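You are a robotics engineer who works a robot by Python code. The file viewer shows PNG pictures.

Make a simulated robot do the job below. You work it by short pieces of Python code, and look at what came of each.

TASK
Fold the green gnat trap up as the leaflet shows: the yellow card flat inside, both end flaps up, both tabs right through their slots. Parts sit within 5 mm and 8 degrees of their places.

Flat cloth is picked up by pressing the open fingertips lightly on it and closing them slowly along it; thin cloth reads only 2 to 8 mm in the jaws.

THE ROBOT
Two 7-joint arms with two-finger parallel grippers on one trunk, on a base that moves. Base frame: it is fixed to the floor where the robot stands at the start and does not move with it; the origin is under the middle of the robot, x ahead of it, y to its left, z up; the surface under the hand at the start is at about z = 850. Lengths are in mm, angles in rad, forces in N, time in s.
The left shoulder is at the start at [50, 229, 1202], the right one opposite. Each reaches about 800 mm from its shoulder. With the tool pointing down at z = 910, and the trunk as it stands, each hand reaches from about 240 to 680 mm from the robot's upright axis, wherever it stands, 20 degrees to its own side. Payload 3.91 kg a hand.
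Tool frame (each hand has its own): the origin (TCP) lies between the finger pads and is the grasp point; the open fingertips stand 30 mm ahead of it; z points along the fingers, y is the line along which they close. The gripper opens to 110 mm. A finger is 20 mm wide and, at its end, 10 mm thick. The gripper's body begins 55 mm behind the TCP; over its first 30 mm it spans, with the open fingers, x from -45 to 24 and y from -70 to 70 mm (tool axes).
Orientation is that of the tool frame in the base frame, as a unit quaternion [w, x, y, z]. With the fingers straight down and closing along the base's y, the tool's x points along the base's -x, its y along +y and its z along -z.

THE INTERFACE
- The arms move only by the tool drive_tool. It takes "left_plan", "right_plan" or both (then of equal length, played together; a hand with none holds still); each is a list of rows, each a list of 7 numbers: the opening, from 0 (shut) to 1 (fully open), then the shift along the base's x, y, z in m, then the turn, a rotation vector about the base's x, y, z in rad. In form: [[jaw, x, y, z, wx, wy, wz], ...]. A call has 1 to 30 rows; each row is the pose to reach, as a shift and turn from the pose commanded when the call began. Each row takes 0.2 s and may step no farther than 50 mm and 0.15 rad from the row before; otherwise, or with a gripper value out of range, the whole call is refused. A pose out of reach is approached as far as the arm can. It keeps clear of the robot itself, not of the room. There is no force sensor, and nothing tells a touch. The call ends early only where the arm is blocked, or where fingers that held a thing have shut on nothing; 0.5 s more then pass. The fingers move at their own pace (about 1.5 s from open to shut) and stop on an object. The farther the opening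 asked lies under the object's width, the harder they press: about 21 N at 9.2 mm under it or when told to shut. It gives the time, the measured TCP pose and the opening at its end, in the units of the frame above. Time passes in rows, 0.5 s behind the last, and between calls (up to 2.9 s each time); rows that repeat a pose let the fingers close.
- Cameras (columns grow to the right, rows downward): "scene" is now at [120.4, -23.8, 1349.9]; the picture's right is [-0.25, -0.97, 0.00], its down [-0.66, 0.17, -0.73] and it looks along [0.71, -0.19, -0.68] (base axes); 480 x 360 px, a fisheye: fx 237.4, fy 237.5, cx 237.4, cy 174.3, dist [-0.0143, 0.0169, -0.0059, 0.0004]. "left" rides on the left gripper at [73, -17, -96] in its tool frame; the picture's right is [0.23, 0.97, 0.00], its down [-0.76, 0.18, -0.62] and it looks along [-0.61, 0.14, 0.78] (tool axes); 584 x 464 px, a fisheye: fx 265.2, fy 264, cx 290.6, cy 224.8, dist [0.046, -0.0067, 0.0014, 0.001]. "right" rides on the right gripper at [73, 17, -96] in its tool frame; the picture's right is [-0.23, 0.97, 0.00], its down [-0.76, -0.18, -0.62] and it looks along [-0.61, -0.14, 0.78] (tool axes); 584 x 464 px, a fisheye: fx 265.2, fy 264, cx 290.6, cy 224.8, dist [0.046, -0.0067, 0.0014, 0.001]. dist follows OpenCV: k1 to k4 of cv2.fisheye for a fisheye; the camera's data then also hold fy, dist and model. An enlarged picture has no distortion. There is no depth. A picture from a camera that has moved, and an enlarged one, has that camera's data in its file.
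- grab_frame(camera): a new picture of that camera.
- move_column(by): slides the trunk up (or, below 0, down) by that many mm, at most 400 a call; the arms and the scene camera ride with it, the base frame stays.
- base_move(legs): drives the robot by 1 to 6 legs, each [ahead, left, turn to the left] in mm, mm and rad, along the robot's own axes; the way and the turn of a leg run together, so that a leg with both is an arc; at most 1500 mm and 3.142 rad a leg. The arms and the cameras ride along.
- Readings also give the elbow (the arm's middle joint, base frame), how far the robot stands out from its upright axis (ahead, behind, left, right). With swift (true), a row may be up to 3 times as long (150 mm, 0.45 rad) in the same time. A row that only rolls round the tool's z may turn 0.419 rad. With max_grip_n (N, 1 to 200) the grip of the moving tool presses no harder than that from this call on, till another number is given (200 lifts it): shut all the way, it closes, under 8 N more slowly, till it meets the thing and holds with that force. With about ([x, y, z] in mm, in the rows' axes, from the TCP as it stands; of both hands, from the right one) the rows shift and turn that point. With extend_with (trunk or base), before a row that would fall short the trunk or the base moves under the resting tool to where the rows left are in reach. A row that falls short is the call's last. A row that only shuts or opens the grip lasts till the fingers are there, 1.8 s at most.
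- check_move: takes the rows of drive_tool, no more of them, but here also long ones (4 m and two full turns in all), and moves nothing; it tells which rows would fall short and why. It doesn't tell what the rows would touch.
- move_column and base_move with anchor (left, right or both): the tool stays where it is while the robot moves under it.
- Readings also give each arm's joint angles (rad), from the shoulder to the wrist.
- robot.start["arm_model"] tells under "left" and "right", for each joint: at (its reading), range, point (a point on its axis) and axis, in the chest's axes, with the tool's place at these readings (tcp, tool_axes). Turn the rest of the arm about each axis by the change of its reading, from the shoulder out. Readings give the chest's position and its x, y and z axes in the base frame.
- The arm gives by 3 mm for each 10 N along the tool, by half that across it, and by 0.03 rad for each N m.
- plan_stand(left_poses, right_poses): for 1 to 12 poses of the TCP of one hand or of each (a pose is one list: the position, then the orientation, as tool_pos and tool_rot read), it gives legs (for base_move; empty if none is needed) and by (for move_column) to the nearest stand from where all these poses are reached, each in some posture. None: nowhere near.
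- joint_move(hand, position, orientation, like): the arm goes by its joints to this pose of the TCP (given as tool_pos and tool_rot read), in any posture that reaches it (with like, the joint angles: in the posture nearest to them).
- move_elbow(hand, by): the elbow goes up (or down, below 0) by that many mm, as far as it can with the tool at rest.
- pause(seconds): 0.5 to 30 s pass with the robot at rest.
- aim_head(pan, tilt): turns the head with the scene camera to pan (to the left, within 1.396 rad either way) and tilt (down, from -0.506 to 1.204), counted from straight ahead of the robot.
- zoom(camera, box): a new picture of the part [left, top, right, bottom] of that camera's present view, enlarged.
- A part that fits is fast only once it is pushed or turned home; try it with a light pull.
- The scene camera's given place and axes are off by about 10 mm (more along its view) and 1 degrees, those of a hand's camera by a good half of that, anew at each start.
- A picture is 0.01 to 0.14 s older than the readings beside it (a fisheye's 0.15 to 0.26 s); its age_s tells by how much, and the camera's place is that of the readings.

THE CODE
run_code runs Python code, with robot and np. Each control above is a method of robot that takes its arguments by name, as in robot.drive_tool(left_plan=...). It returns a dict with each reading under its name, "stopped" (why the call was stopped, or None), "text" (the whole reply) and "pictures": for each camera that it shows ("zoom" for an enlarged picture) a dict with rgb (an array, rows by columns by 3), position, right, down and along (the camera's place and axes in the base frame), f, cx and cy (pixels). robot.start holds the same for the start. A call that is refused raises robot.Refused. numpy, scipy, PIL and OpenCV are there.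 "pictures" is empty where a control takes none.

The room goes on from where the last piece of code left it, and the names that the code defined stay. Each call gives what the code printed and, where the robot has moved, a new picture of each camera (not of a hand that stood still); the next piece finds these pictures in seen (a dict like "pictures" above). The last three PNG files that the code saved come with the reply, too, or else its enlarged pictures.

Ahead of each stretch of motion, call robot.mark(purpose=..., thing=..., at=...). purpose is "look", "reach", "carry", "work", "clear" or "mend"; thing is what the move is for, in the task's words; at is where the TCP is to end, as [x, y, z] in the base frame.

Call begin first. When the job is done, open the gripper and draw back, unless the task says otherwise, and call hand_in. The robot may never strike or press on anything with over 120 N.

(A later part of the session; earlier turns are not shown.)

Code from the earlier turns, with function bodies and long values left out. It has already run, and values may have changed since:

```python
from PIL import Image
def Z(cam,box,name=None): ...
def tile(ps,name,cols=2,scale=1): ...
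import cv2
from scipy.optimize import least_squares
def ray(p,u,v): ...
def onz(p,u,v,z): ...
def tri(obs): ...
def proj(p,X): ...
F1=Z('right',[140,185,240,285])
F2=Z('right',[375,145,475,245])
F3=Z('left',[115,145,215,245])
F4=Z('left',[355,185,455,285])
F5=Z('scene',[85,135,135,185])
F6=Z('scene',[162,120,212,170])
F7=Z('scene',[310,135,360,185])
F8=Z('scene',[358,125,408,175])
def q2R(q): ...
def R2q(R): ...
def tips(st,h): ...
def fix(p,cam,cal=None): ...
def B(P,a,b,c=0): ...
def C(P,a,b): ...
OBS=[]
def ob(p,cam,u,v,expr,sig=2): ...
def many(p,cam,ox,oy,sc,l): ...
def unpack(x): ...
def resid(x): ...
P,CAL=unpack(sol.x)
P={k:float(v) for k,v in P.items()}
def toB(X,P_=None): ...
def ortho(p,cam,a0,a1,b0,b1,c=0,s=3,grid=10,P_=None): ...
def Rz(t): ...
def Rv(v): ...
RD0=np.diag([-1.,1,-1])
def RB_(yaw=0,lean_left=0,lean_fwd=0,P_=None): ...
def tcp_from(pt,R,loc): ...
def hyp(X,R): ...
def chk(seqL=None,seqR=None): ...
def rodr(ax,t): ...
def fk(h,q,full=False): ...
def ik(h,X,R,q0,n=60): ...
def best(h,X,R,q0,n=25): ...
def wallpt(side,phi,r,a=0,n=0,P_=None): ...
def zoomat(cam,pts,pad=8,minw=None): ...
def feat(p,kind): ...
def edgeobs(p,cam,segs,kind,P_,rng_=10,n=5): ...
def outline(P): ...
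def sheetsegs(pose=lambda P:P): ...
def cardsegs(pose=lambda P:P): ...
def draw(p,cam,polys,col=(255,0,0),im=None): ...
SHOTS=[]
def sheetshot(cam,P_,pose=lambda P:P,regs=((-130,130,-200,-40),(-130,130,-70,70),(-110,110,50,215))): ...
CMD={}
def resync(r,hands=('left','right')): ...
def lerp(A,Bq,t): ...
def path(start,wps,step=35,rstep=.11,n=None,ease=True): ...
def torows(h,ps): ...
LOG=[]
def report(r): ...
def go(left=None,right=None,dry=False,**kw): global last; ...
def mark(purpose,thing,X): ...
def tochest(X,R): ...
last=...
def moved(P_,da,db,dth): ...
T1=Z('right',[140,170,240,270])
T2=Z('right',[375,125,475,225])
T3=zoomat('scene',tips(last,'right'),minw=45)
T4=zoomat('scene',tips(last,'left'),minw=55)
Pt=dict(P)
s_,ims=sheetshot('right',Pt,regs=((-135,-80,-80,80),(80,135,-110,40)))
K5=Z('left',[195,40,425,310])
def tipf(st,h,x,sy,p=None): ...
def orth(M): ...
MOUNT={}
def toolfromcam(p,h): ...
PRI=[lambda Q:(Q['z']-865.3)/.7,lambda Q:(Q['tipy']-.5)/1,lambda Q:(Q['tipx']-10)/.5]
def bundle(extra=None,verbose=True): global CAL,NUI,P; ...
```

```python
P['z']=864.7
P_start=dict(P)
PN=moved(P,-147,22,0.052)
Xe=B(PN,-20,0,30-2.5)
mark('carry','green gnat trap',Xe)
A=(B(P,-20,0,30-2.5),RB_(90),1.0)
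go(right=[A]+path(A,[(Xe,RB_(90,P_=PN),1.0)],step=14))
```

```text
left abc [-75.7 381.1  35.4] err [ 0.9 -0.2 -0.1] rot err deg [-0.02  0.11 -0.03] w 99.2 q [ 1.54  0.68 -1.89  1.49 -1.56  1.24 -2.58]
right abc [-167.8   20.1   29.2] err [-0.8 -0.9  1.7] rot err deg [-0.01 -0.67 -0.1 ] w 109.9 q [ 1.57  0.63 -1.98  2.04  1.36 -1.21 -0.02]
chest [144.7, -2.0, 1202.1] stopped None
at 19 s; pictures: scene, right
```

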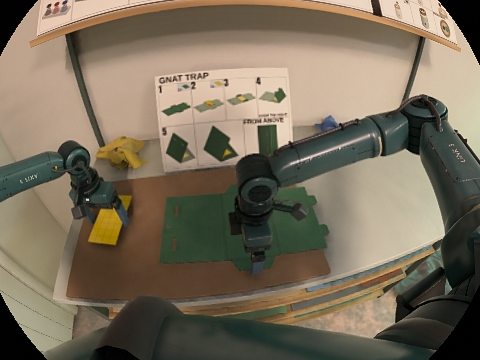

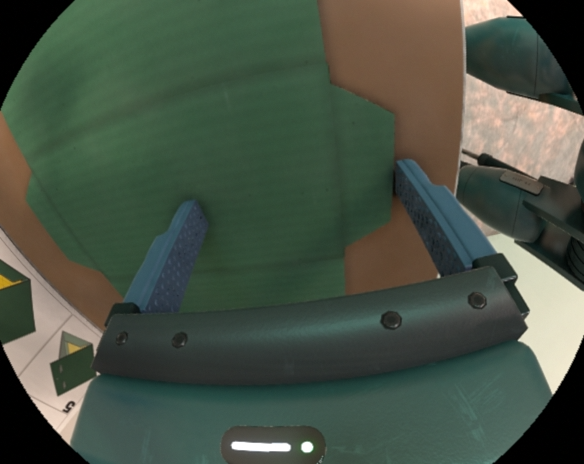

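```python
def fitpose(shots,P_,keys=('x0','y0','th')):
    def res(x):
        Q=dict(P_);Q.update(zip(keys,x));o=[]
        for cam,ps in shots:
            for p,e in ps:
                q=fix(p,cam);M=np.stack([q['right'],q['down'],q['along']])
                for f0,f1,u in e:
                    l=M@np.cross(f0(Q)-q['position'],f1(Q)-q['position']);o.append(l@[u[0]-p['cx'],u[1]-p['cy'],p['f']]/np.hypot(l[0],l[1]))
        return np.array(o)
    s=least_squares(res,[P_[k] for k in keys],x_scale='jac',loss='soft_l1');Q=dict(P_);Q.update(zip(keys,map(float,s.x)))
    return Q,float(np.sqrt((s.fun**2).mean())),len(s.fun)
Q=moved(P_start,-91,14,0.05)
for it in range(2):
    s1,ims=sheetshot('scene',Q);Q,e,n=fitpose([s1],Q)
print(toB(B(Q,0,0),P_start),Q['th']-P_start['th'],e,n)
s2,im2=sheetshot('right',Q,regs=((-135,-80,-80,80),(80,135,-110,40)));Q2,e,n=fitpose([s2],Q,('x0','y0','th','z'))
print(toB(B(Q2,0,0),P_start),Q2['th']-P_start['th'],e,n)
tile(ims+im2+[Z('right',[340,100,470,240])],'a.png',3,.8)
```

```text
[-89.14  16.17   0.  ] 0.0022805400225389683 0.5170941024089759 85
[-88.26  15.21  -0.85] -0.004113264893414459 0.6815632008782846 39
at 19 s; pictures: a.png
```

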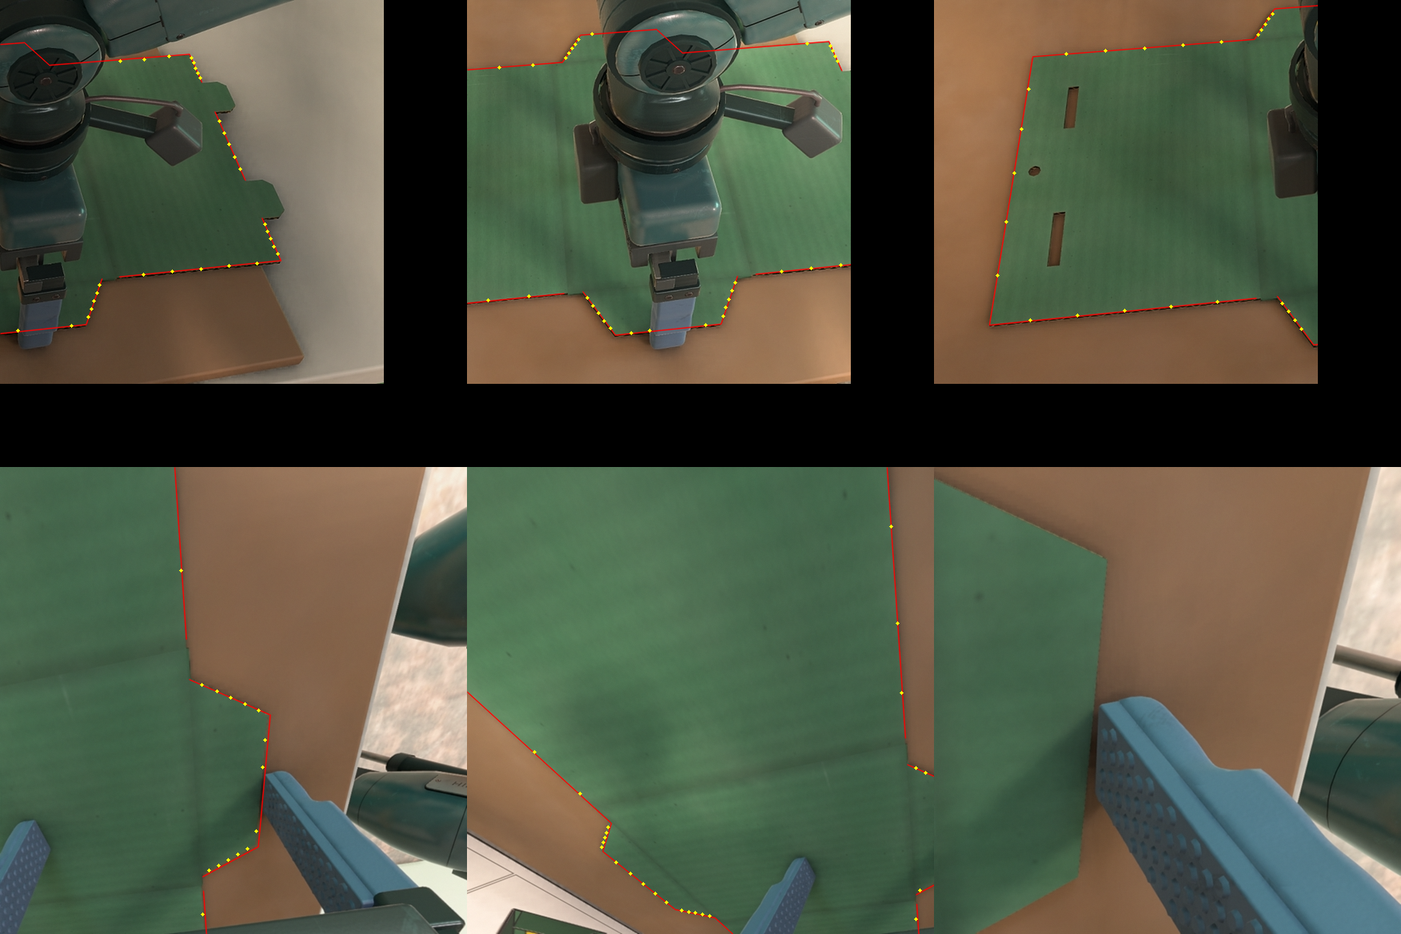

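```python
P=moved(P_start,-88.8,15.8,0.0)
print(best('left',*tochest(B(P,-15,0,30),RB_(0)),last['left_joint angles']))
Xp=B(P,-115,-165,75)
mark('clear','green gnat trap',Xp)
A=CMD['right']
Rc=Rz(P['cth'])@RD0
Xc=C(P,-15/80,0)+[0,0,30-3.3]
pr=path(A,[(A[0]+[0,0,18],A[1],1.0),(Xp,RB_(90,0,-8),.36)],step=30)
go(right=pr,left=path(CMD['left'],[(Xc,Rc,.86)],n=len(pr)))
mark('reach','yellow card',Xc)
go(left=[(Xc,Rc,0.0)],max_grip_n=6)
```

```text
(np.float64(0.20721754652400895), array([ 1.26, -0.19, -1.56,  1.12, -1.88,  1.5 , -1.97]), array([336.09, 149.5 , -91.32]))
left abc [ 11.3 363.6  38.6] err [ 1.1 -0.5 -0.9] rot err deg [-0.02  0.11 -0.05] w 95.7 q [ 1.55  0.69 -1.89  1.5  -1.56  1.24 -2.57]
right abc [-116.6 -164.3   75.6] err [-1.6  0.7  0.6] rot err deg [ 0.05 -0.18  0.34] w 40.1 q [ 1.74  1.38 -2.09  2.45  1.18 -1.28 -0.3 ]
chest [145.0, -2.1, 1201.6] stopped None
left abc [  9.6 364.7  39.1] err [-0.5  0.5 -0.4] rot err deg [ 0.    0.   -0.05] w 84.5 q [ 1.55  0.69 -1.89  1.51 -1.56  1.25 -2.56]
right abc [-116.5 -164.3   75.5] err [-1.5  0.7  0.5] rot err deg [ 0.07 -0.18  0.18] w 40.1 q [ 1.74  1.38 -2.08  2.45  1.18 -1.28 -0.3 ]
chest [144.9, -2.1, 1201.6] stopped None
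at 23 s; pictures: scene, right, left
```

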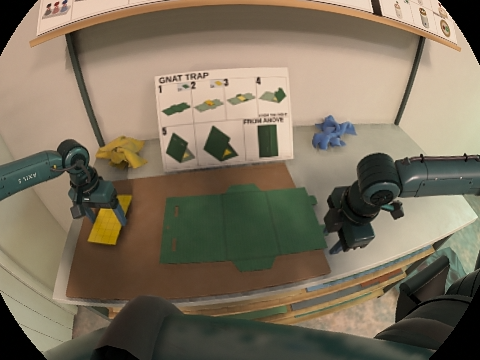

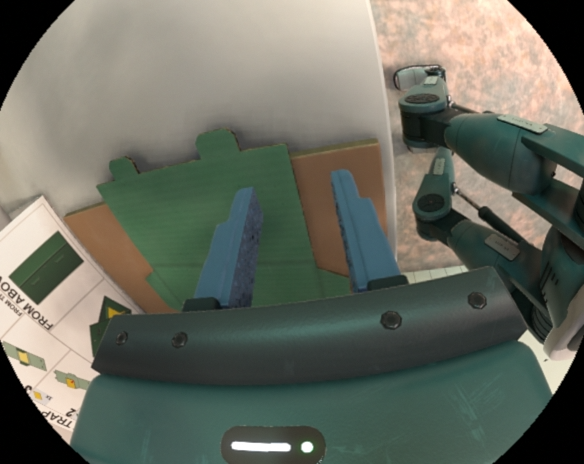

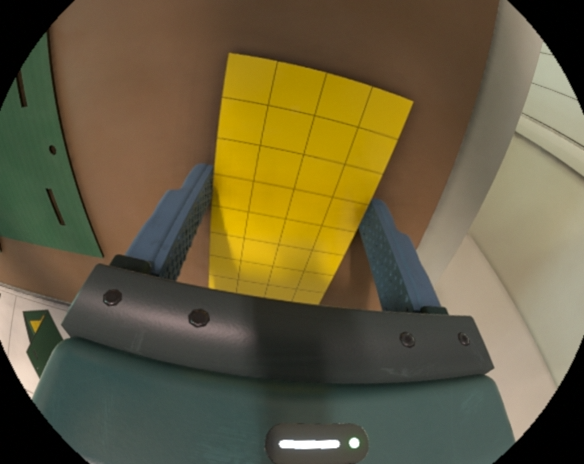

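```python
s1,ims=sheetshot('scene',P);Q,e,n=fitpose([s1],P);print(toB(B(Q,0,0)),Q['th']-P['th'],e,n)
Xt=B(P,-15,0,30+8)
mark('carry','yellow card',B(P,-15,0,30.5))
A=(CMD['left'][0],CMD['left'][1],0.0)
go(left=path(A,[(A[0]+[0,0,14],A[1],0),(A[0]*.85+Xt*.15+[0,0,28],A[1],0),(A[0]*.15+Xt*.85+[0,0,25],RB_(0),0),(Xt,RB_(0),0)],step=32))
```

```text
[-1.76  0.42  0.  ] 0.0015204486715573173 0.4312094761690586 109
left abc [-13.8  -1.2  38.4] err [ 1.2 -1.2  0.4] rot err deg [-0.16  0.2  -0.24] w 76.0 q [ 1.47 -0.23 -1.82  1.11 -1.55  1.32 -1.95]
right abc [-116.5 -164.2   75.5] err [-1.5  0.8  0.5] rot err deg [ 0.07 -0.18  0.18] w 40.1 q [ 1.74  1.38 -2.08  2.45  1.19 -1.28 -0.3 ]
chest [145.9, -0.2, 1199.6] stopped stopped in row 15 (left hand): the held thing left the tool; the commanded pose is now the measured one
clock: 26.8
left_tool_pos: [527.9, -240.8, 903.1]
left_tool_rot: [-0.002, 0.2, 0.98, -0.001]
left_gripper_width: 76.0
left_joint angles: [1.471, -0.229, -1.822, 1.11, -1.553, 1.323, -1.95]
left_elbow: [513.9, 52.5, 1165.0]
right_tool_pos: [370.0, -351.1, 940.2]
right_tool_rot: [0.04, -0.553, 0.83, -0.059]
right_gripper_width: 40.1
right_joint angles: [1.745, 1.381, -2.084, 2.449, 1.187, -1.285, -0.298]
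right_elbow: [136.3, -548.6, 1203.6]
left joints allow a turn about the tool's z of: [1.047, -4.887]
trunk travel left (down, up): [-420.0, 83.0]
robot x, y, heading: [144.0, -0.9, -0.25]
stands out: [476.0, 295.0, 295.0, 594.0]
chest position: [145.9, -0.2, 1199.6]
chest axes: [[0.9699, -0.2433, 0.0], [0.2433, 0.9699, -0.0001], [0.0, 0.0, 1.0]]
head pan, tilt: [-0.255, 0.745]
stopped in row 15 (left hand): the held thing left the tool; the commanded pose is now the measured one
at 27 s; pictures: scene, left, 153_zoom.png, 155_zoom.png, 157_zoom.png
```

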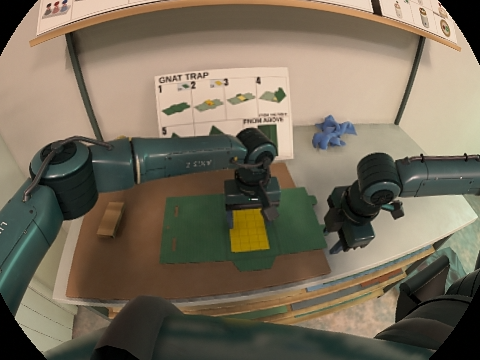

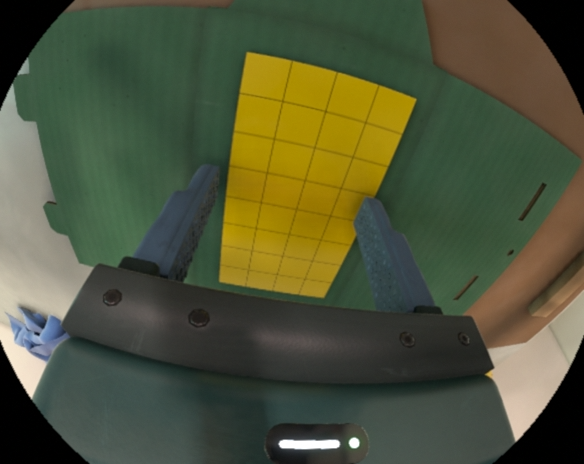

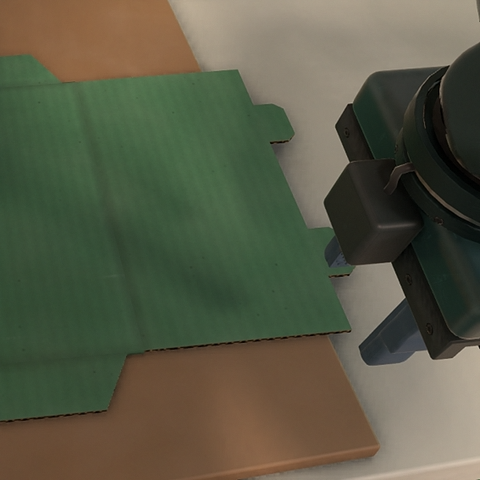

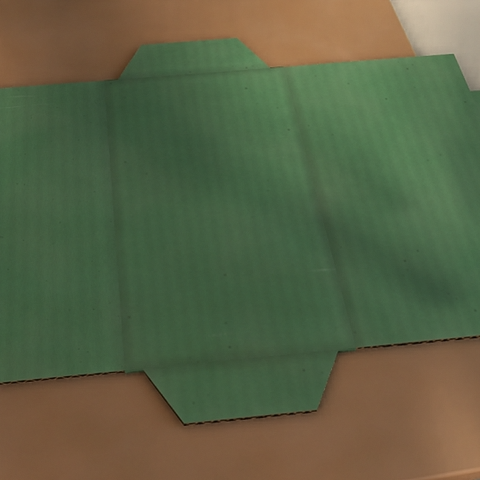

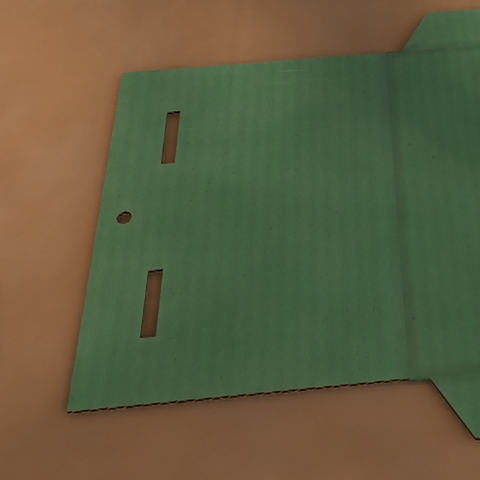

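```python
CMD['left']=(CMD['left'][0],CMD['left'][1],76/110)
CMD['right']=LOG[-1][0]['right'] if False else CMD['right']
def cardshot(cam,Q,rng_=14):
    cc=[C(Q,a,b) for a,b in [(-1,-1),(-1,1),(1,1),(1,-1),(-1,-1)]]
    p=zoomat(cam,cc,pad=14,minw=60);e=edgeobs(p,cam,cardsegs(),'y',Q,rng_=rng_,n=7)
    im=draw(p,cam,[cc])
    for _,_,u in e: cv2.circle(im,(int(round(u[0])),int(round(u[1]))),2,(0,0,255),-1)
    return (cam,[(p,e)]),[im]
def measure_card(Q,cam,regs,keys=('x0','y0','th')):
    for it in range(2):
        s1,ims=sheetshot(cam,Q,regs=regs);Q,e,n=fitpose([s1],Q,keys)
    Q['cz']=Q['z']+2
    for rg_ in (30,12):
        s2,im2=cardshot(cam,Q,rg_);Q,e2,n2=fitpose([s2],Q,('cx','cy','cth'))
    print(cam,'sheet',toB(B(Q,0,0)),round(np.degrees(Q['th']-P['th']),2),round(e,2),n,'card in sheet',toB(C(Q,0,0),Q),round(np.degrees(Q['cth']-Q['th']),2),round(e2,2),n2)
    return Q,ims+im2
Q=dict(P);Q['cx'],Q['cy']=B(P,-3,6)[:2];Q['cth']=P['th']
Qs,i1=measure_card(Q,'scene',((-130,130,-200,-40),(-130,130,-70,70),(-110,110,50,215)))
Ql,i2=measure_card(Qs,'left',((-105,60,50,215),(-105,100,-180,-50)),('x0','y0','th','z'))
tile(i1[1::2]+i2,'a.png',3,.8)
```

```text
scene sheet [-1.77  0.44  0.  ] 0.11 0.34 79 card in sheet [-2.22  5.1   2.  ] -0.11 1.17 16
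left sheet [-2.23  0.63 -0.53] 0.01 2.23 60 card in sheet [-1.33  4.62  2.  ] -0.36 1.85 21
at 30 s; pictures: a.png
```

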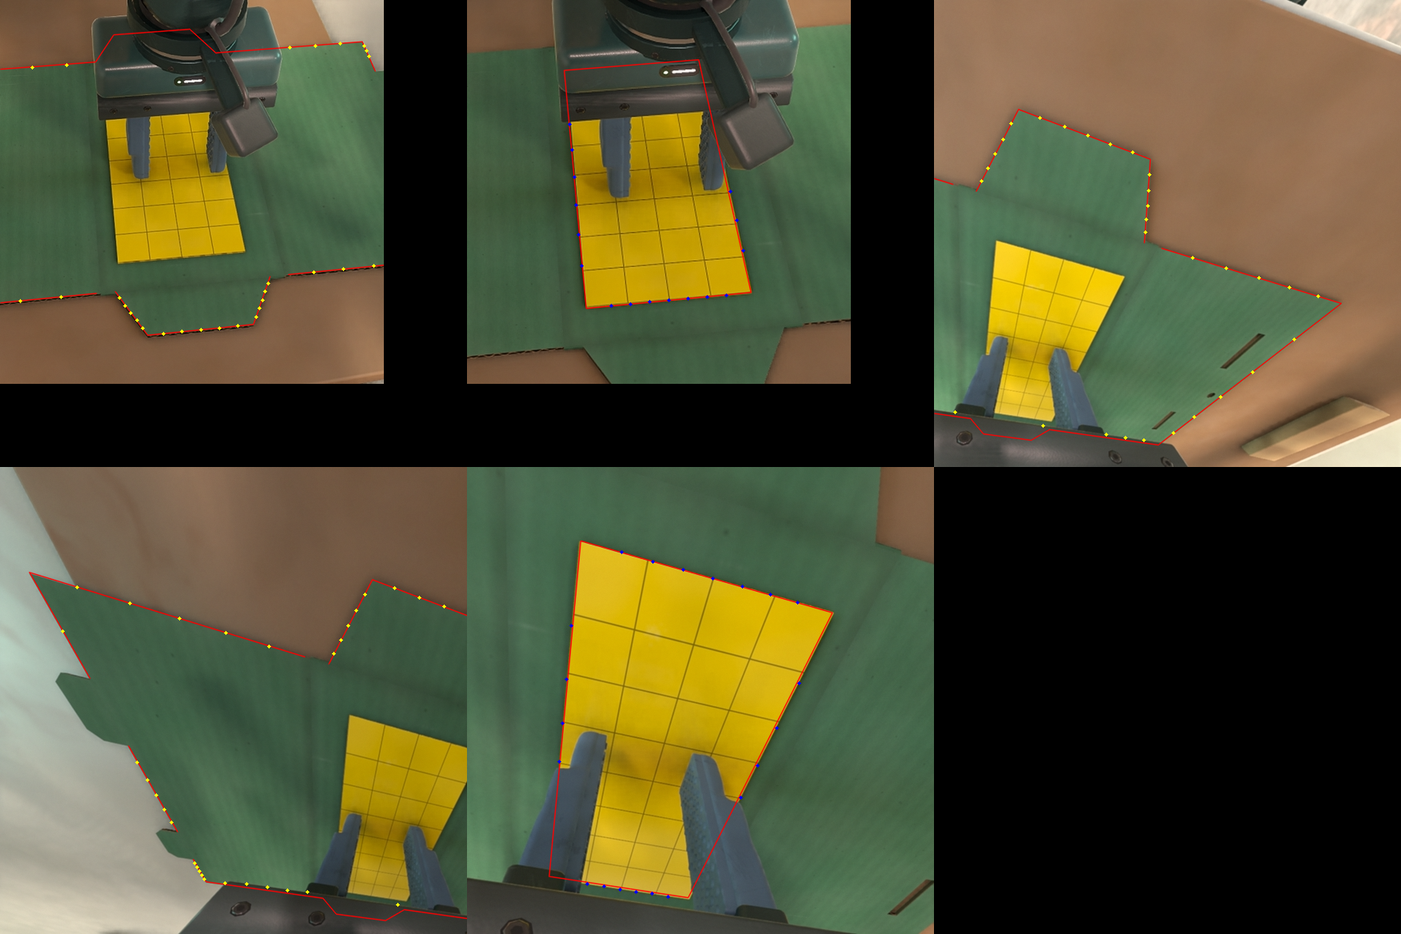

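```python
CMD['right']=LOG[-2][0]['right']
P=moved(P,-1.8,.5,0.001);P['z']=864.6
pL=robot.grab_frame(camera='left')['pictures']['left'];Xl,Rl=toolfromcam(pL,'left')
rel=toB(Xl,Ql);print('left rel by cam',rel,'by reading',toB(CMD['left'][0]),'by old cmd',toB(LOG[-1][0]['left'][0]))
rel=.5*rel+.2*toB(CMD['left'][0])+.3*toB(LOG[-1][0]['left'][0]);print(rel)
CMD['left']=(B(P,*rel),lerp((Xl,Rl,0),CMD['left'],.5)[1],.5)
R_=RB_(0);Xa=B(P,rel[0],1,30.3);Xb=B(P,rel[0],0,30.3);Xe=B(P,rel[0]+1.5,0,30.3)
mark('mend','yellow card',Xe)
go(left=[(CMD['left'][0],CMD['left'][1],.94)]+path((CMD['left'][0],CMD['left'][1],.94),[(Xa,R_,.94)],n=3)+[(Xb,R_,.94),(Xb,R_,83.5/110),(Xb,R_,83.5/110),(Xb,R_,83.5/110),(Xe,R_,83.5/110)],max_grip_n=10)
```

```text
left rel by cam [-12.37  -1.17  38.01] by reading [-11.96  -1.73  38.5 ] by old cmd [-13.2   -0.49  38.1 ]
[-12.54  -1.08  38.14]
left abc [-10.8  -2.   30.5] err [ 0.3 -2.   0.2] rot err deg [-0.16  0.2   0.04] w 84.8 q [ 1.46 -0.23 -1.83  1.1  -1.56  1.31 -1.95]
right abc [-114.8 -164.6   75.6] err [-1.5  0.7  0.5] rot err deg [ 0.07 -0.18  0.18] w 40.1 q [ 1.74  1.38 -2.08  2.45  1.19 -1.28 -0.3 ]
chest [145.9, -0.3, 1199.6] stopped None
at 35 s; pictures: scene, left
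```

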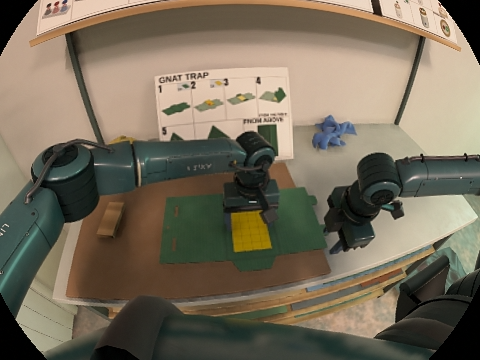

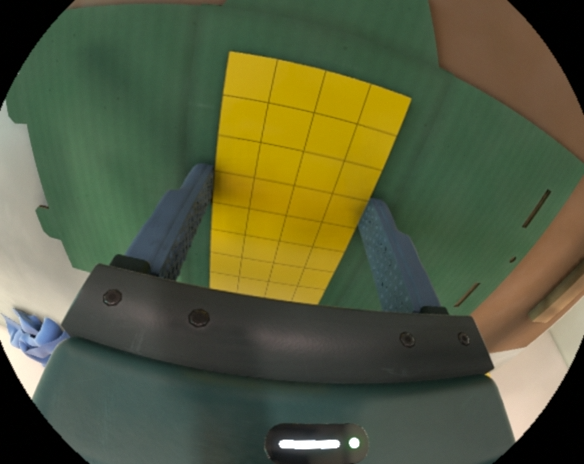

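```python
Q=dict(P);Q['cx'],Q['cy']=B(P,0,0)[:2];Q['cth']=P['th']
Qs,i1=measure_card(Q,'scene',((-130,130,-200,-40),(-130,130,-70,70),(-110,110,50,215)))
Ql,i2=measure_card(Qs,'left',((-105,60,50,215),(-105,100,-180,-50)),('x0','y0','th','z'))
pL=robot.grab_frame(camera='left')['pictures']['left'];Xl,Rl=toolfromcam(pL,'left')
print('left rel by cam',toB(Xl,Ql),'cmd',toB(CMD['left'][0]))
tile([i1[3],i2[2]],'a.png',2)
```

```text
scene sheet [ 0.12 -0.13  0.  ] 0.03 0.34 79 card in sheet [-1.8   0.78  2.  ] 0.67 3.53 12
left sheet [ 1.98 -0.55  1.38] 0.08 3.67 56 card in sheet [-1.22 -0.29  2.  ] 0.18 2.45 24
left rel by cam [-12.67   0.29  30.31] cmd [-11.04   0.    30.3 ]
at 35 s; pictures: a.png
```

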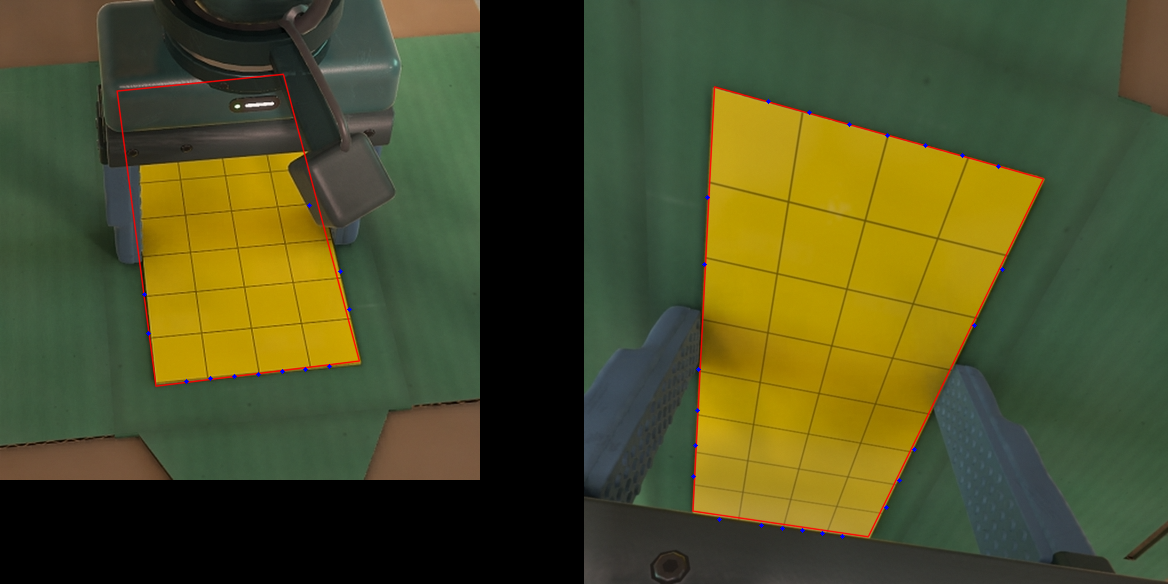

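```python
P['cx'],P['cy']=B(P,-1,0)[:2];P['cth']=P['th'];P['cz']=P['z']+2
Rh=RB_(0,42)
def holdpose(c,a=0,b=49): return (tcp_from(B(P,a,b,c),Rh,[0,10,30]),Rh,0.0)
A=(CMD['left'][0],CMD['left'][1],.85)
mark('clear','yellow card',A[0]+[0,0,14])
A2=(A[0]+[0,0,14],A[1],.85)
pl=[A,lerp(A,A2,.35),A2]+path(A2,[holdpose(8)],n=9,ease=False)+path(holdpose(8),[holdpose(-4.5)],n=5)
WN=36.
Rn=RB_(90,0,-6)
def nearpose(a,c,b=-10): return (tcp_from(B(P,a,b,c),Rn,[0,WN/2,30]),Rn,WN/110)
pr=[CMD['right']]*5+path(CMD['right'],[nearpose(-135,14,-25),nearpose(-134,0)],n=12)
mark('reach','near end flap',pr[-1][0])
go(left=pl,right=pr,max_grip_n=200)
```

```text
left abc [-0.6 61.5 26.9] err [-0.6 -0.2  2.4] rot err deg [-0.16 -0.17  0.21] w 0.1 q [ 1.18  0.32 -1.56  1.43 -1.41  0.83 -2.39]
right abc [-118.9   -8.4   33.2] err [0.3 1.6 1.5] rot err deg [-0.13  0.02  0.14] w 36.7 q [ 1.54  0.69 -1.99  2.26  1.15 -1.28  0.24]
chest [144.0, -0.2, 1200.1] stopped None
at 39 s; pictures: scene, right, left
```

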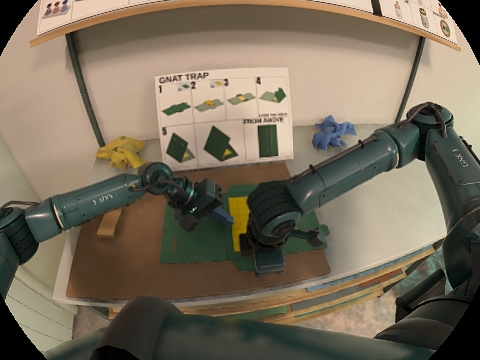

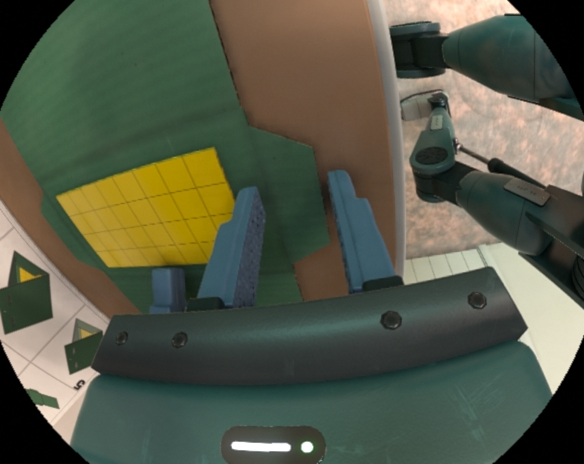

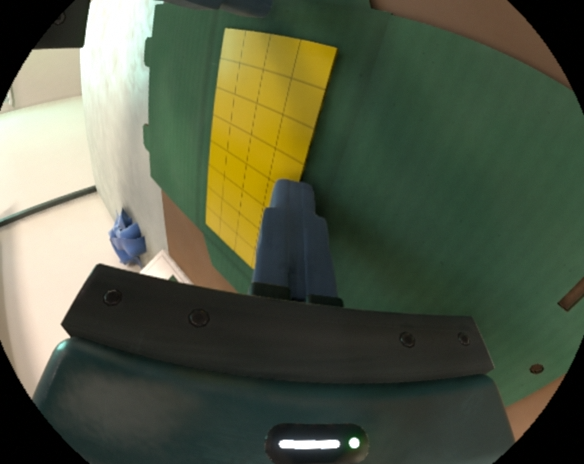

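```python
def fitpose(shots,P_,keys=('x0','y0','th')):
    def res(x):
        Q=dict(P_);Q.update(zip(keys,x));o=[]
        for cam,ps in shots:
            for p,e in ps:
                q=fix(p,cam);M=np.stack([q['right'],q['down'],q['along']])
                for f0,f1,u in e:
                    l=M@np.cross(f0(Q)-q['position'],f1(Q)-q['position']);o.append(l@[u[0]-p['cx'],u[1]-p['cy'],p['f']]/np.hypot(l[0],l[1]))
        return np.array(o)
    s=least_squares(res,[P_[k] for k in keys],x_scale='jac',loss='soft_l1')
    s=least_squares(res,s.x,x_scale='jac',loss='cauchy');Q=dict(P_);Q.update(zip(keys,map(float,s.x)))
    return Q,float(np.median(np.abs(s.fun))),len(s.fun)
def relpose(h,regs,keys=('x0','y0','th','z')):
    Q=dict(P)
    for it in range(2):
        s1,ims=sheetshot(h,Q,regs=regs);Q,e,n=fitpose([s1],Q,keys)
    X,R=toolfromcam(s1[1][0][0],h)
    print(h,'tcp in sheet by cam',toB(X,Q),'cmd',toB(CMD[h][0]),'read',toB(last[h+'_tool_pos']),'sheet',toB(B(Q,0,0)),round(np.degrees(Q['th']-P['th']),2),round(e,2),n)
    return Q,ims
Ql,i1=relpose('left',((-130,-90,20,150),(60,130,-120,40)))
Qr,i2=relpose('right',((-135,-90,-90,70),(80,135,-130,60)))
E1=Z('right',[280,135,380,250]);E2=Z('left',[245,130,345,230])
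q=fix(E1,'right')
X,R=toolfromcam(E1,'right');w=last['right_gripper_width']/2
print('tip edge',toB(X+R@[10,w,30],Qr),toB(X+R@[-10,w,30],Qr))
tile(i1+i2+[E1,E2],'a.png',3,.8)
```

```text
left tcp in sheet by cam [-0.19 61.3  27.05] cmd [-0.   61.64 24.49] read [-0.64 61.47 26.9 ] sheet [-0.48  0.79  0.74] 0.15 0.31 29
right tcp in sheet by cam [-119.77   -8.96   34.07] cmd [-119.23  -10.     31.72] read [-118.89   -8.44   33.2 ] sheet [ 1.27  0.38 -1.79] -0.08 0.5 55
tip edge [-134.92  -19.05    2.37] [-134.94    0.95    2.32]
at 39 s; pictures: a.png
```

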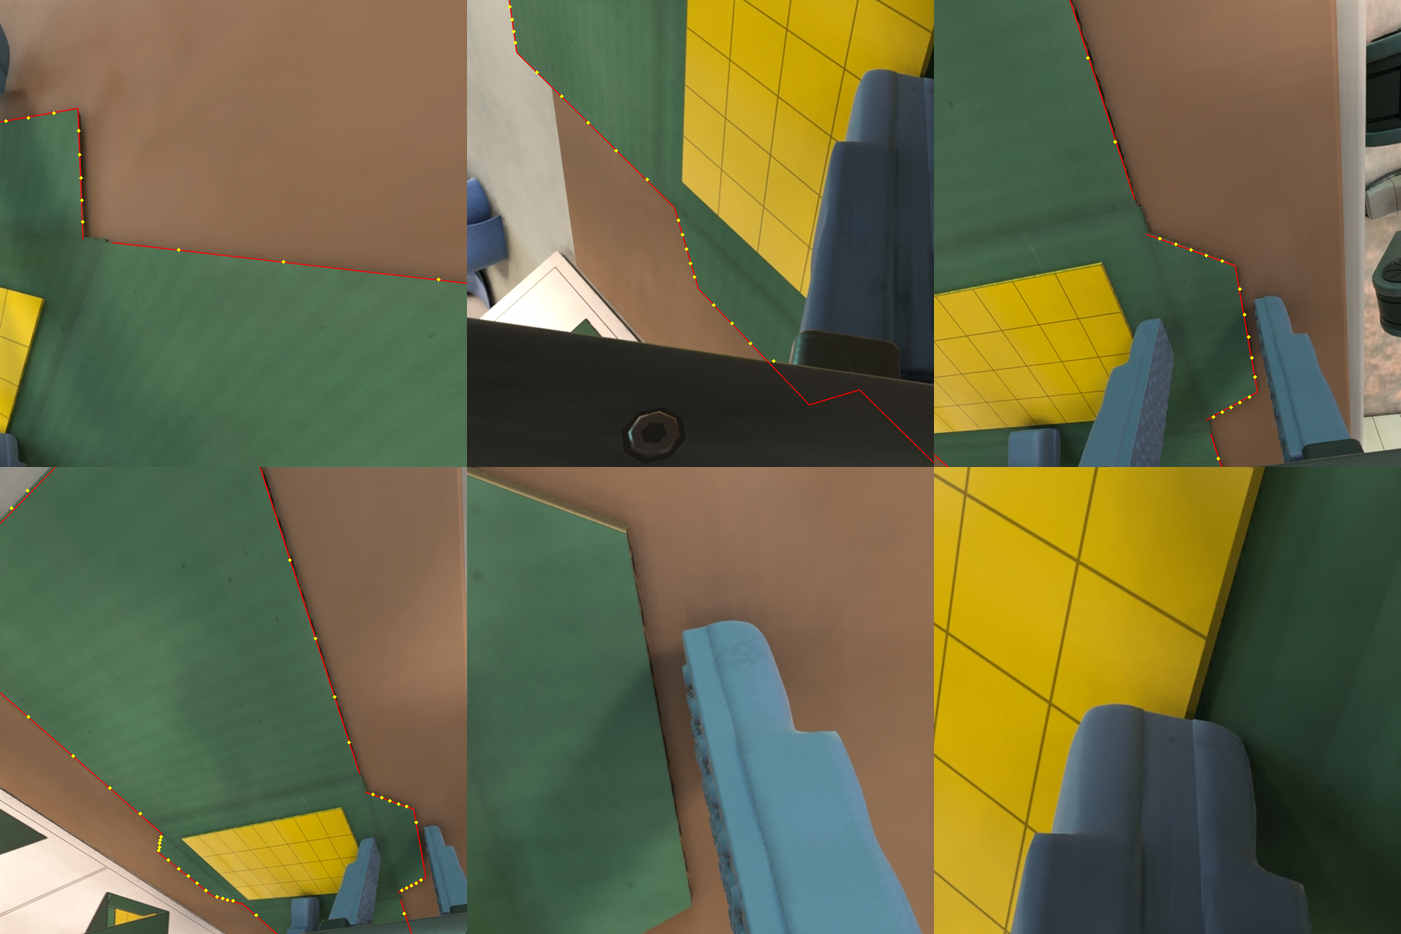

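```python
def adj(h,d): CMD[h]=(CMD[h][0]+Rz(P['th'])@np.array(d,float),CMD[h][1],CMD[h][2])
adj('right',[-.7,1,1.6])
def neararc(phi,R=28.3):
    f=np.radians(phi);return nearpose(-100-R*np.cos(f),-1.5+R*np.sin(f))
pr=[nearpose(-134,-1),nearpose(-133,-2.8),nearpose(-130.5,-2.8),nearpose(-128.3,-2.8)]+[neararc(f) for f in (-1,6,15,25,35,45)]
mark('work','near end flap',pr[-1][0])
go(left=[holdpose(-5.5),holdpose(-6.5)],right=pr)
def flapviews(side,name='a.png'):
    pts=[B(P,side*a,b,c) for a in (85,135) for b in (-52,52) for c in (-3,32)]
    v=[zoomat('right',pts,pad=2),zoomat('left',pts,pad=2),zoomat('scene',pts,pad=2,minw=50)]
    tile(v,name,3,.85);return v
V=flapviews(-1)
```

```text
left abc [-0.5 61.3 26.7] err [-0.5 -0.3  4.2] rot err deg [-0.25 -0.25  0.37] w 0.1 q [ 1.18  0.32 -1.56  1.44 -1.41  0.84 -2.39]
right abc [-106.1  -10.1   50.2] err [-0.8 -0.1 -0. ] rot err deg [-0.19 -0.07  0.14] w 36.7 q [ 1.6   0.7  -1.97  2.25  1.24 -1.28  0.18]
chest [145.6, -0.1, 1198.5] stopped None
at 42 s; pictures: scene, right, a.png
```

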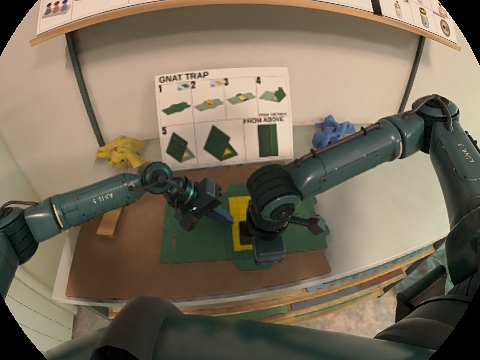

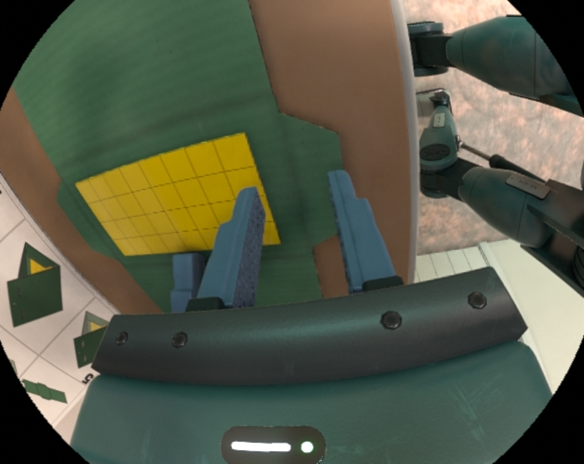

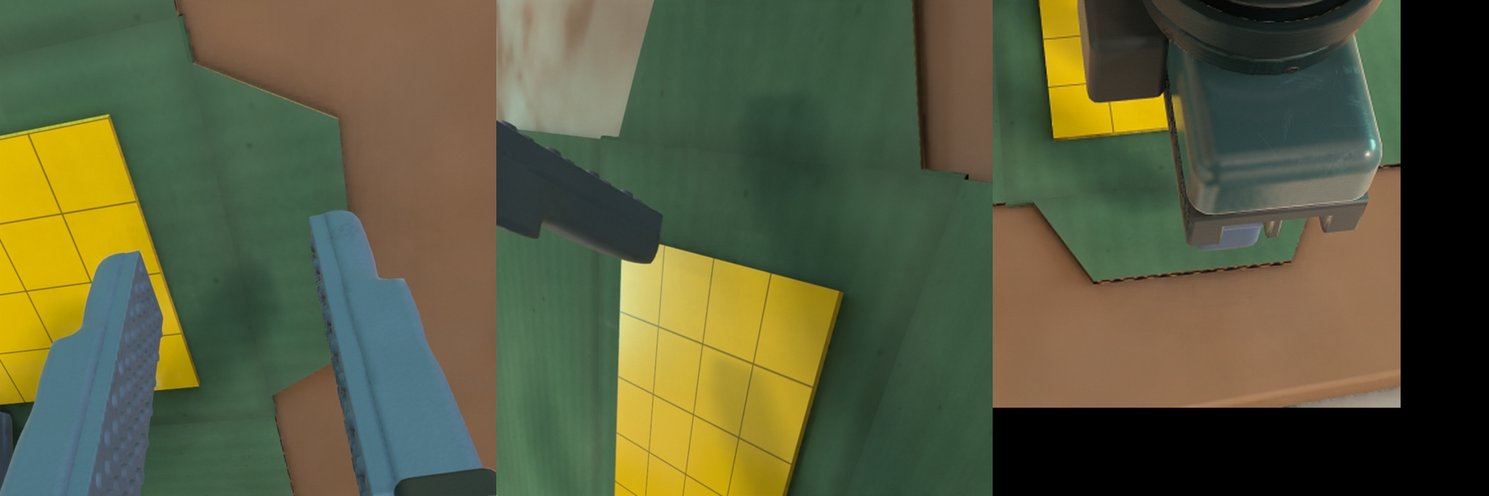

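```python
for k in ('fn','ff','wt','ws'): P[k]=0.0
def fold(Q,a,b,c=0.0):
    """point of the flat sheet (c=0 top face, -3 underside) with the folds of Q"""
    n=c+1.5
    if abs(b)>60:
        s=np.sign(b);f=np.radians(Q['ws'] if s>0 else Q['wt']);r=abs(b)-60
        return B(Q,a,s*(60+r*np.cos(f)-n*np.sin(f)),-1.5+r*np.sin(f)+n*np.cos(f))
    if abs(a)>101:
        s=np.sign(a);f=np.radians(Q['ff'] if s>0 else Q['fn']);r=abs(a)-100.2
        return B(Q,s*(100.2+r*np.cos(f)-n*np.sin(f)),b,-1.5+r*np.sin(f)+n*np.cos(f))
    return B(Q,a,b,c)
def sheetsegs(pose=None):
    o=outline(P);S=[]
    for i in range(len(o)-1):
        if o[i] is None or o[i+1] is None: continue
        p0,p1=np.array(o[i]),np.array(o[i+1])
        if abs(p0[0]-p1[0])<1e-6 and abs(p0[0])<101:
            p0[1]=np.sign(p0[1])*max(abs(p0[1]),62);p1[1]=np.sign(p1[1])*max(abs(p1[1]),62)
        d=(p1-p0)/np.linalg.norm(p1-p0);m=(p0+p1)/2;mi=m+[d[1],-d[0]]
        S.append((lambda Q,p=p0:fold(Q,*p),lambda Q,p=p1:fold(Q,*p),lambda Q,m=m,mi=mi:fold(Q,*mi)-fold(Q,*m)))
    return S
Qr,i2=relpose('right',((-135,-90,-90,70),(80,135,-130,60)),('x0','y0','th','z','fn'));print(Qr['fn'])
s1,ims=sheetshot('scene',P);Q,e,n=fitpose([s1],P,('x0','y0','th','fn'));print(toB(B(Q,0,0)),np.degrees(Q['th']-P['th']),Q['fn'],e,n)
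Ql,i1=relpose('left',((-130,-90,20,150),(60,130,-120,40)),('x0','y0','th','z','fn'));print(Ql['fn'])
T=zoomat('left',tips(last,'right')[:2],pad=20)
tile(i2+[T],'a.png',3,.8)
```

```text
right tcp in sheet by cam [-106.12   -9.04   49.55] cmd [-105.25  -10.     50.23] read [-106.05  -10.1    50.2 ] sheet [ 1.37 -0.94  0.29] 0.0 0.16 54
3.3102885094255377
[ 0.55 -0.4   0.  ] -0.012363270334201286 -0.1606301938018389 0.15076259150517748 59
left tcp in sheet by cam [-0.13 61.47 26.84] cmd [-0.   61.64 22.49] read [-0.47 61.33 26.7 ] sheet [-0.37  0.48  0.71] 0.16 0.28 29
-0.6961135571388731
at 42 s; pictures: a.png
```

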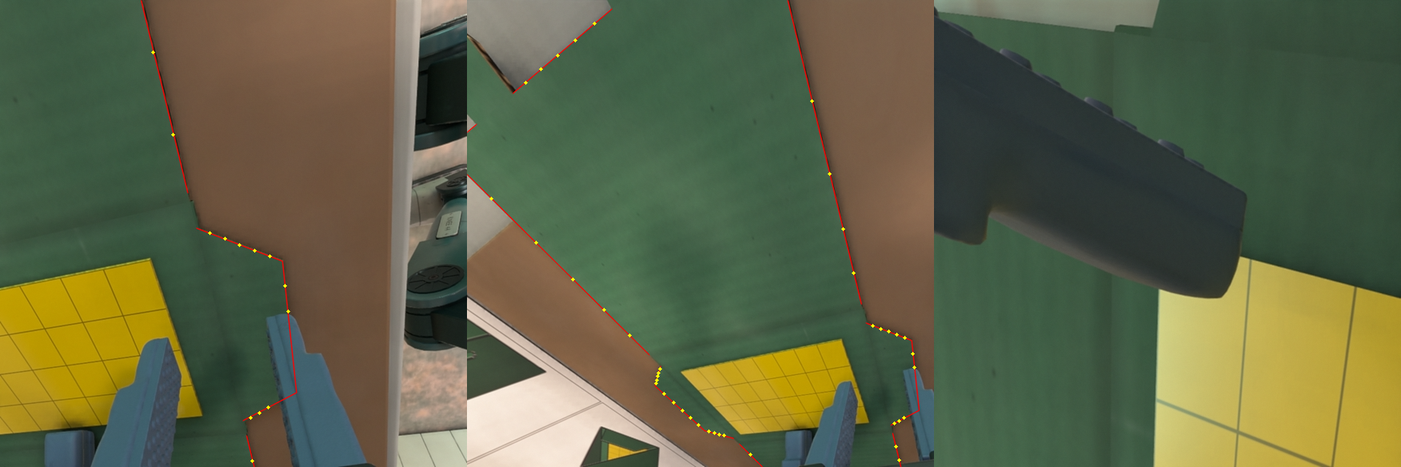

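```python
pr=path(CMD['right'],[nearpose(-133,8),nearpose(-134,-3.6)],n=5)+[nearpose(-132,-3.6),nearpose(-129,-3.4),nearpose(-126.3,-3.2)]
mark('mend','near end flap',pr[-1][0])
go(right=pr)
def tipinfo(Qr,sy=1,h='right'):
    p=robot.grab_frame(camera=h)['pictures'][h];X,R=toolfromcam(p,h);w=last[h+'_gripper_width']/2
    print('tip edge',toB(X+R@[0,sy*w,30],Qr),'cmd',toB(CMD[h][0]+CMD[h][1]@[0,sy*CMD[h][2]*55,30]),{k:round(Qr[k],1) for k in ('fn','ff','wt','ws')})
Qr,i2=relpose('right',((-135,-90,-90,70),(80,135,-130,60)));tipinfo(Qr)
E1=Z('right',[290,155,360,235]);E3=zoomat('scene',[B(P,-140,-30),B(P,-115,20)],minw=30)
tile([E1,E3],'a.png',2)
```

```text
left abc [-0.5 61.2 26.8] err [-0.5 -0.4  4.3] rot err deg [-0.2  -0.5   0.34] w 0.1 q [ 1.18  0.32 -1.56  1.43 -1.41  0.83 -2.39]
right abc [-117.3  -10.    29.8] err [-5.7 -0.   1.3] rot err deg [-0.27  1.07  0.48] w 38.8 q [ 1.55  0.69 -2.    2.24  1.19 -1.26  0.21]
chest [144.1, 0.3, 1197.9] stopped None
right tcp in sheet by cam [-118.52   -9.48   30.1 ] cmd [-111.53  -10.     28.52] read [-117.25  -10.03   29.8 ] sheet [ 3.37 -0.89 -0.81] -0.07 0.31 52
tip edge [-135.3    -9.62   -1.43] cmd [-126.3  -10.    -3.2] {'fn': 0.0, 'ff': 0.0, 'wt': 0.0, 'ws': 0.0}
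at 44 s; pictures: scene, right, a.png
```

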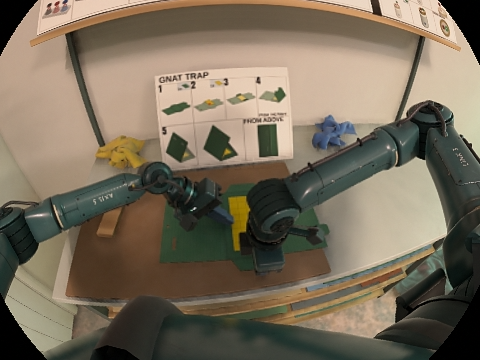

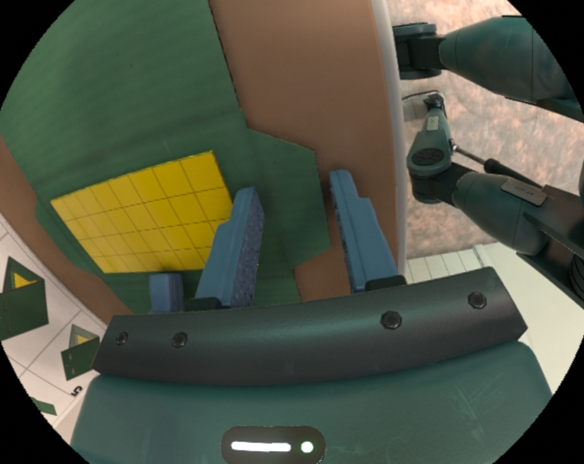

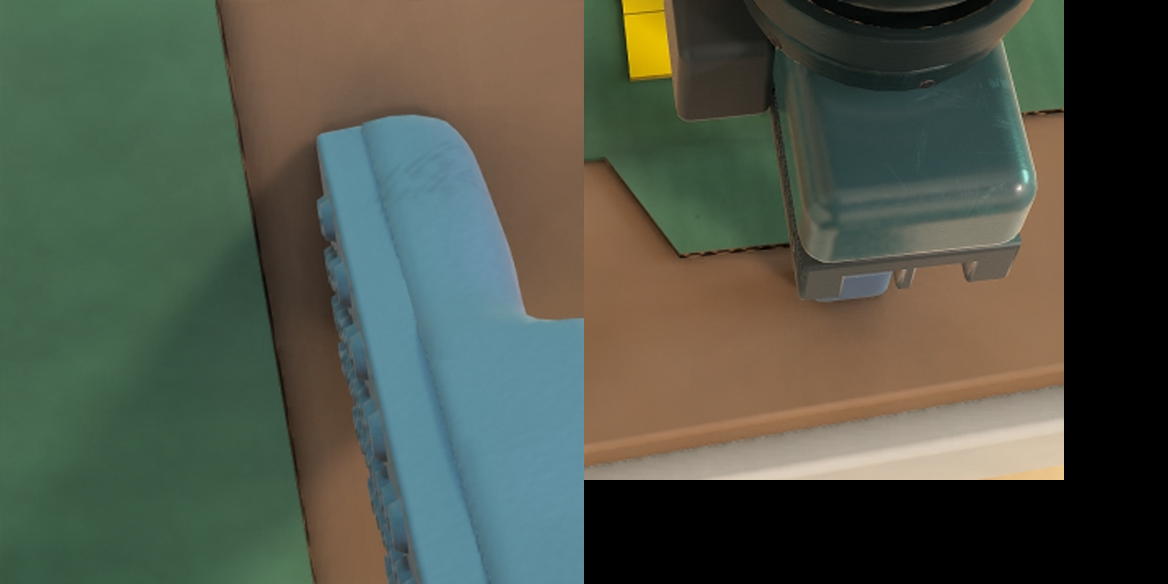

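```python
def neararc(phi,ph=4.5,pv=1.7):
    f=np.radians(phi);return nearpose(-100.2-(30-ph)*np.cos(f),-1.2+(30-pv)*np.sin(f))
pr=[nearpose(-126,c) for c in (-2.7,-2.2,-1.8,-1.4)]+[neararc(f) for f in (1,6,14,22,30)]
mark('work','near end flap',pr[-1][0])
go(right=pr)
V=flapviews(-1)
```

```text
left abc [-0.8 62.9 28. ] err [-0.8  1.3  5.5] rot err deg [-0.21 -0.46  0.45] w 0.1 q [ 1.18  0.32 -1.56  1.44 -1.41  0.83 -2.38]
right abc [-107.9   -9.8   43.3] err [-0.4  0.2 -1.4] rot err deg [-0.13  0.02  0.14] w 36.6 q [ 1.58  0.7  -1.97  2.25  1.22 -1.28  0.19]
chest [145.3, -0.7, 1198.5] stopped None
at 46 s; pictures: scene, right, a.png
```

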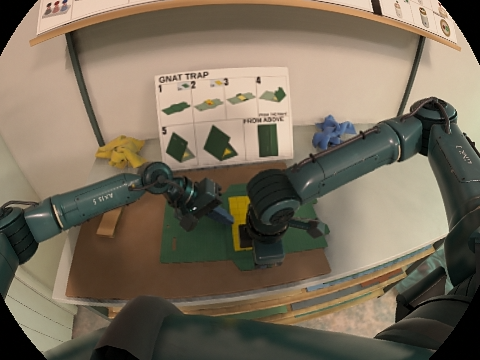

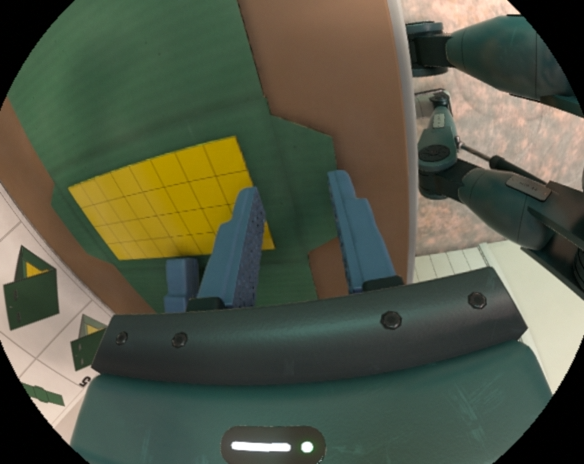

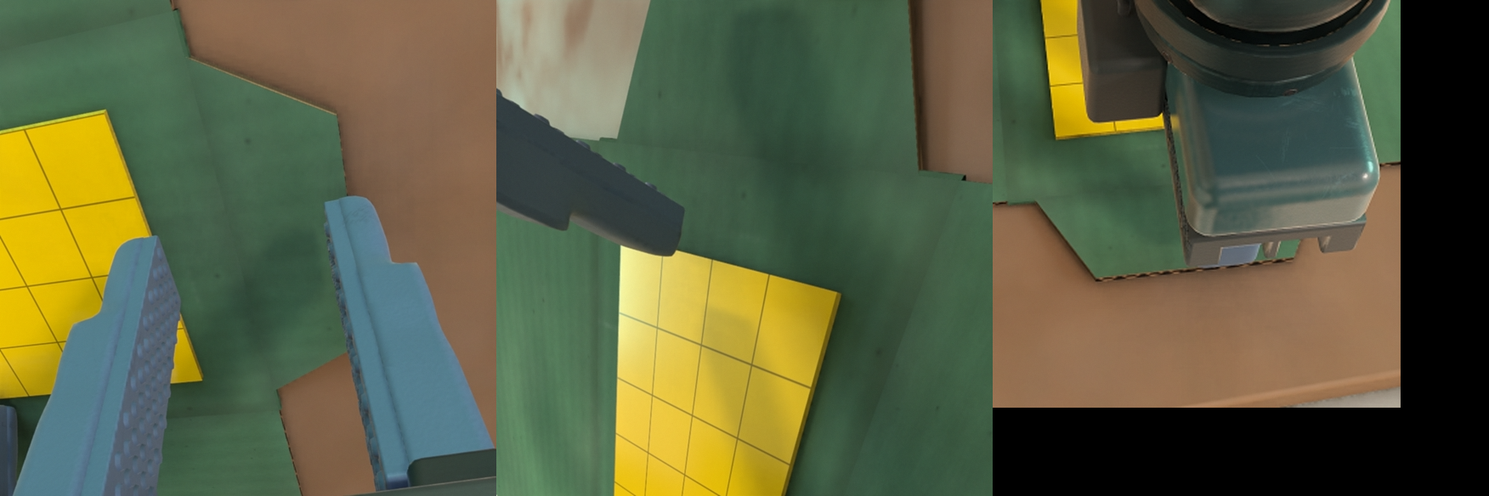

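```python
s1,ims=sheetshot('scene',P);Q,e,n=fitpose([s1],P,('x0','y0','th','fn'));print(toB(B(Q,0,0)),np.degrees(Q['th']-P['th']),Q['fn'],e,n)
Ql,i1=relpose('left',((-130,-90,20,150),(60,130,-120,40)))
Qr,i2=relpose('right',((-135,-90,-90,70),(80,135,-130,60)));tipinfo(Qr)
pr=path(CMD['right'],[nearpose(-132,5),nearpose(-132.5,-1.5)],n=5)+[nearpose(-132,-1.5),nearpose(-129,-1.5),nearpose(-125.5,-1.5)]
mark('mend','near end flap',pr[-1][0])
go(right=pr)
Qr,i2=relpose('right',((-135,-90,-90,70),(80,135,-130,60)));tipinfo(Qr)
E1=Z('right',[300,160,360,225]);E3=zoomat('scene',[B(P,-140,-30),B(P,-115,20)],minw=30)
tile([E1,E3],'a.png',2)
```

```text
[ 1.22 -0.71  0.  ] 0.12988557608512769 1.4707081922853191 0.13307482264196815 53
left tcp in sheet by cam [-0.09 61.66 26.75] cmd [-0.   61.64 22.49] read [-0.81 62.92 28.  ] sheet [ 0.25 -0.01  0.56] 0.19 0.2 28
right tcp in sheet by cam [-109.65   -8.44   43.18] cmd [-107.52  -10.     44.67] read [-107.91   -9.8    43.3 ] sheet [ 2.67 -1.44  0.09] 0.05 0.14 51
tip edge [-124.7    -8.42   11.43] cmd [-122.28  -10.     12.95] {'fn': 0.0, 'ff': 0.0, 'wt': 0.0, 'ws': 0.0}
left abc [-1.  62.8 28. ] err [-1.   1.2  5.5] rot err deg [-0.18 -0.61  0.38] w 0.1 q [ 1.18  0.32 -1.56  1.44 -1.41  0.83 -2.39]
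right abc [-114.2   -9.6   29.3] err [-3.4  0.4 -0.9] rot err deg [-0.04  0.79  0.24] w 37.7 q [ 1.55  0.7  -1.99  2.24  1.18 -1.26  0.2 ]
chest [144.2, 0.0, 1198.6] stopped None
right tcp in sheet by cam [-117.03   -9.22   29.94] cmd [-110.73  -10.     30.22] read [-114.18   -9.6    29.3 ] sheet [ 4.71 -2.25 -0.86] 0.08 0.19 48
tip edge [-132.95   -9.3    -1.71] cmd [-125.5  -10.    -1.5] {'fn': 0.0, 'ff': 0.0, 'wt': 0.0, 'ws': 0.0}
at 48 s; pictures: scene, right, a.png
```

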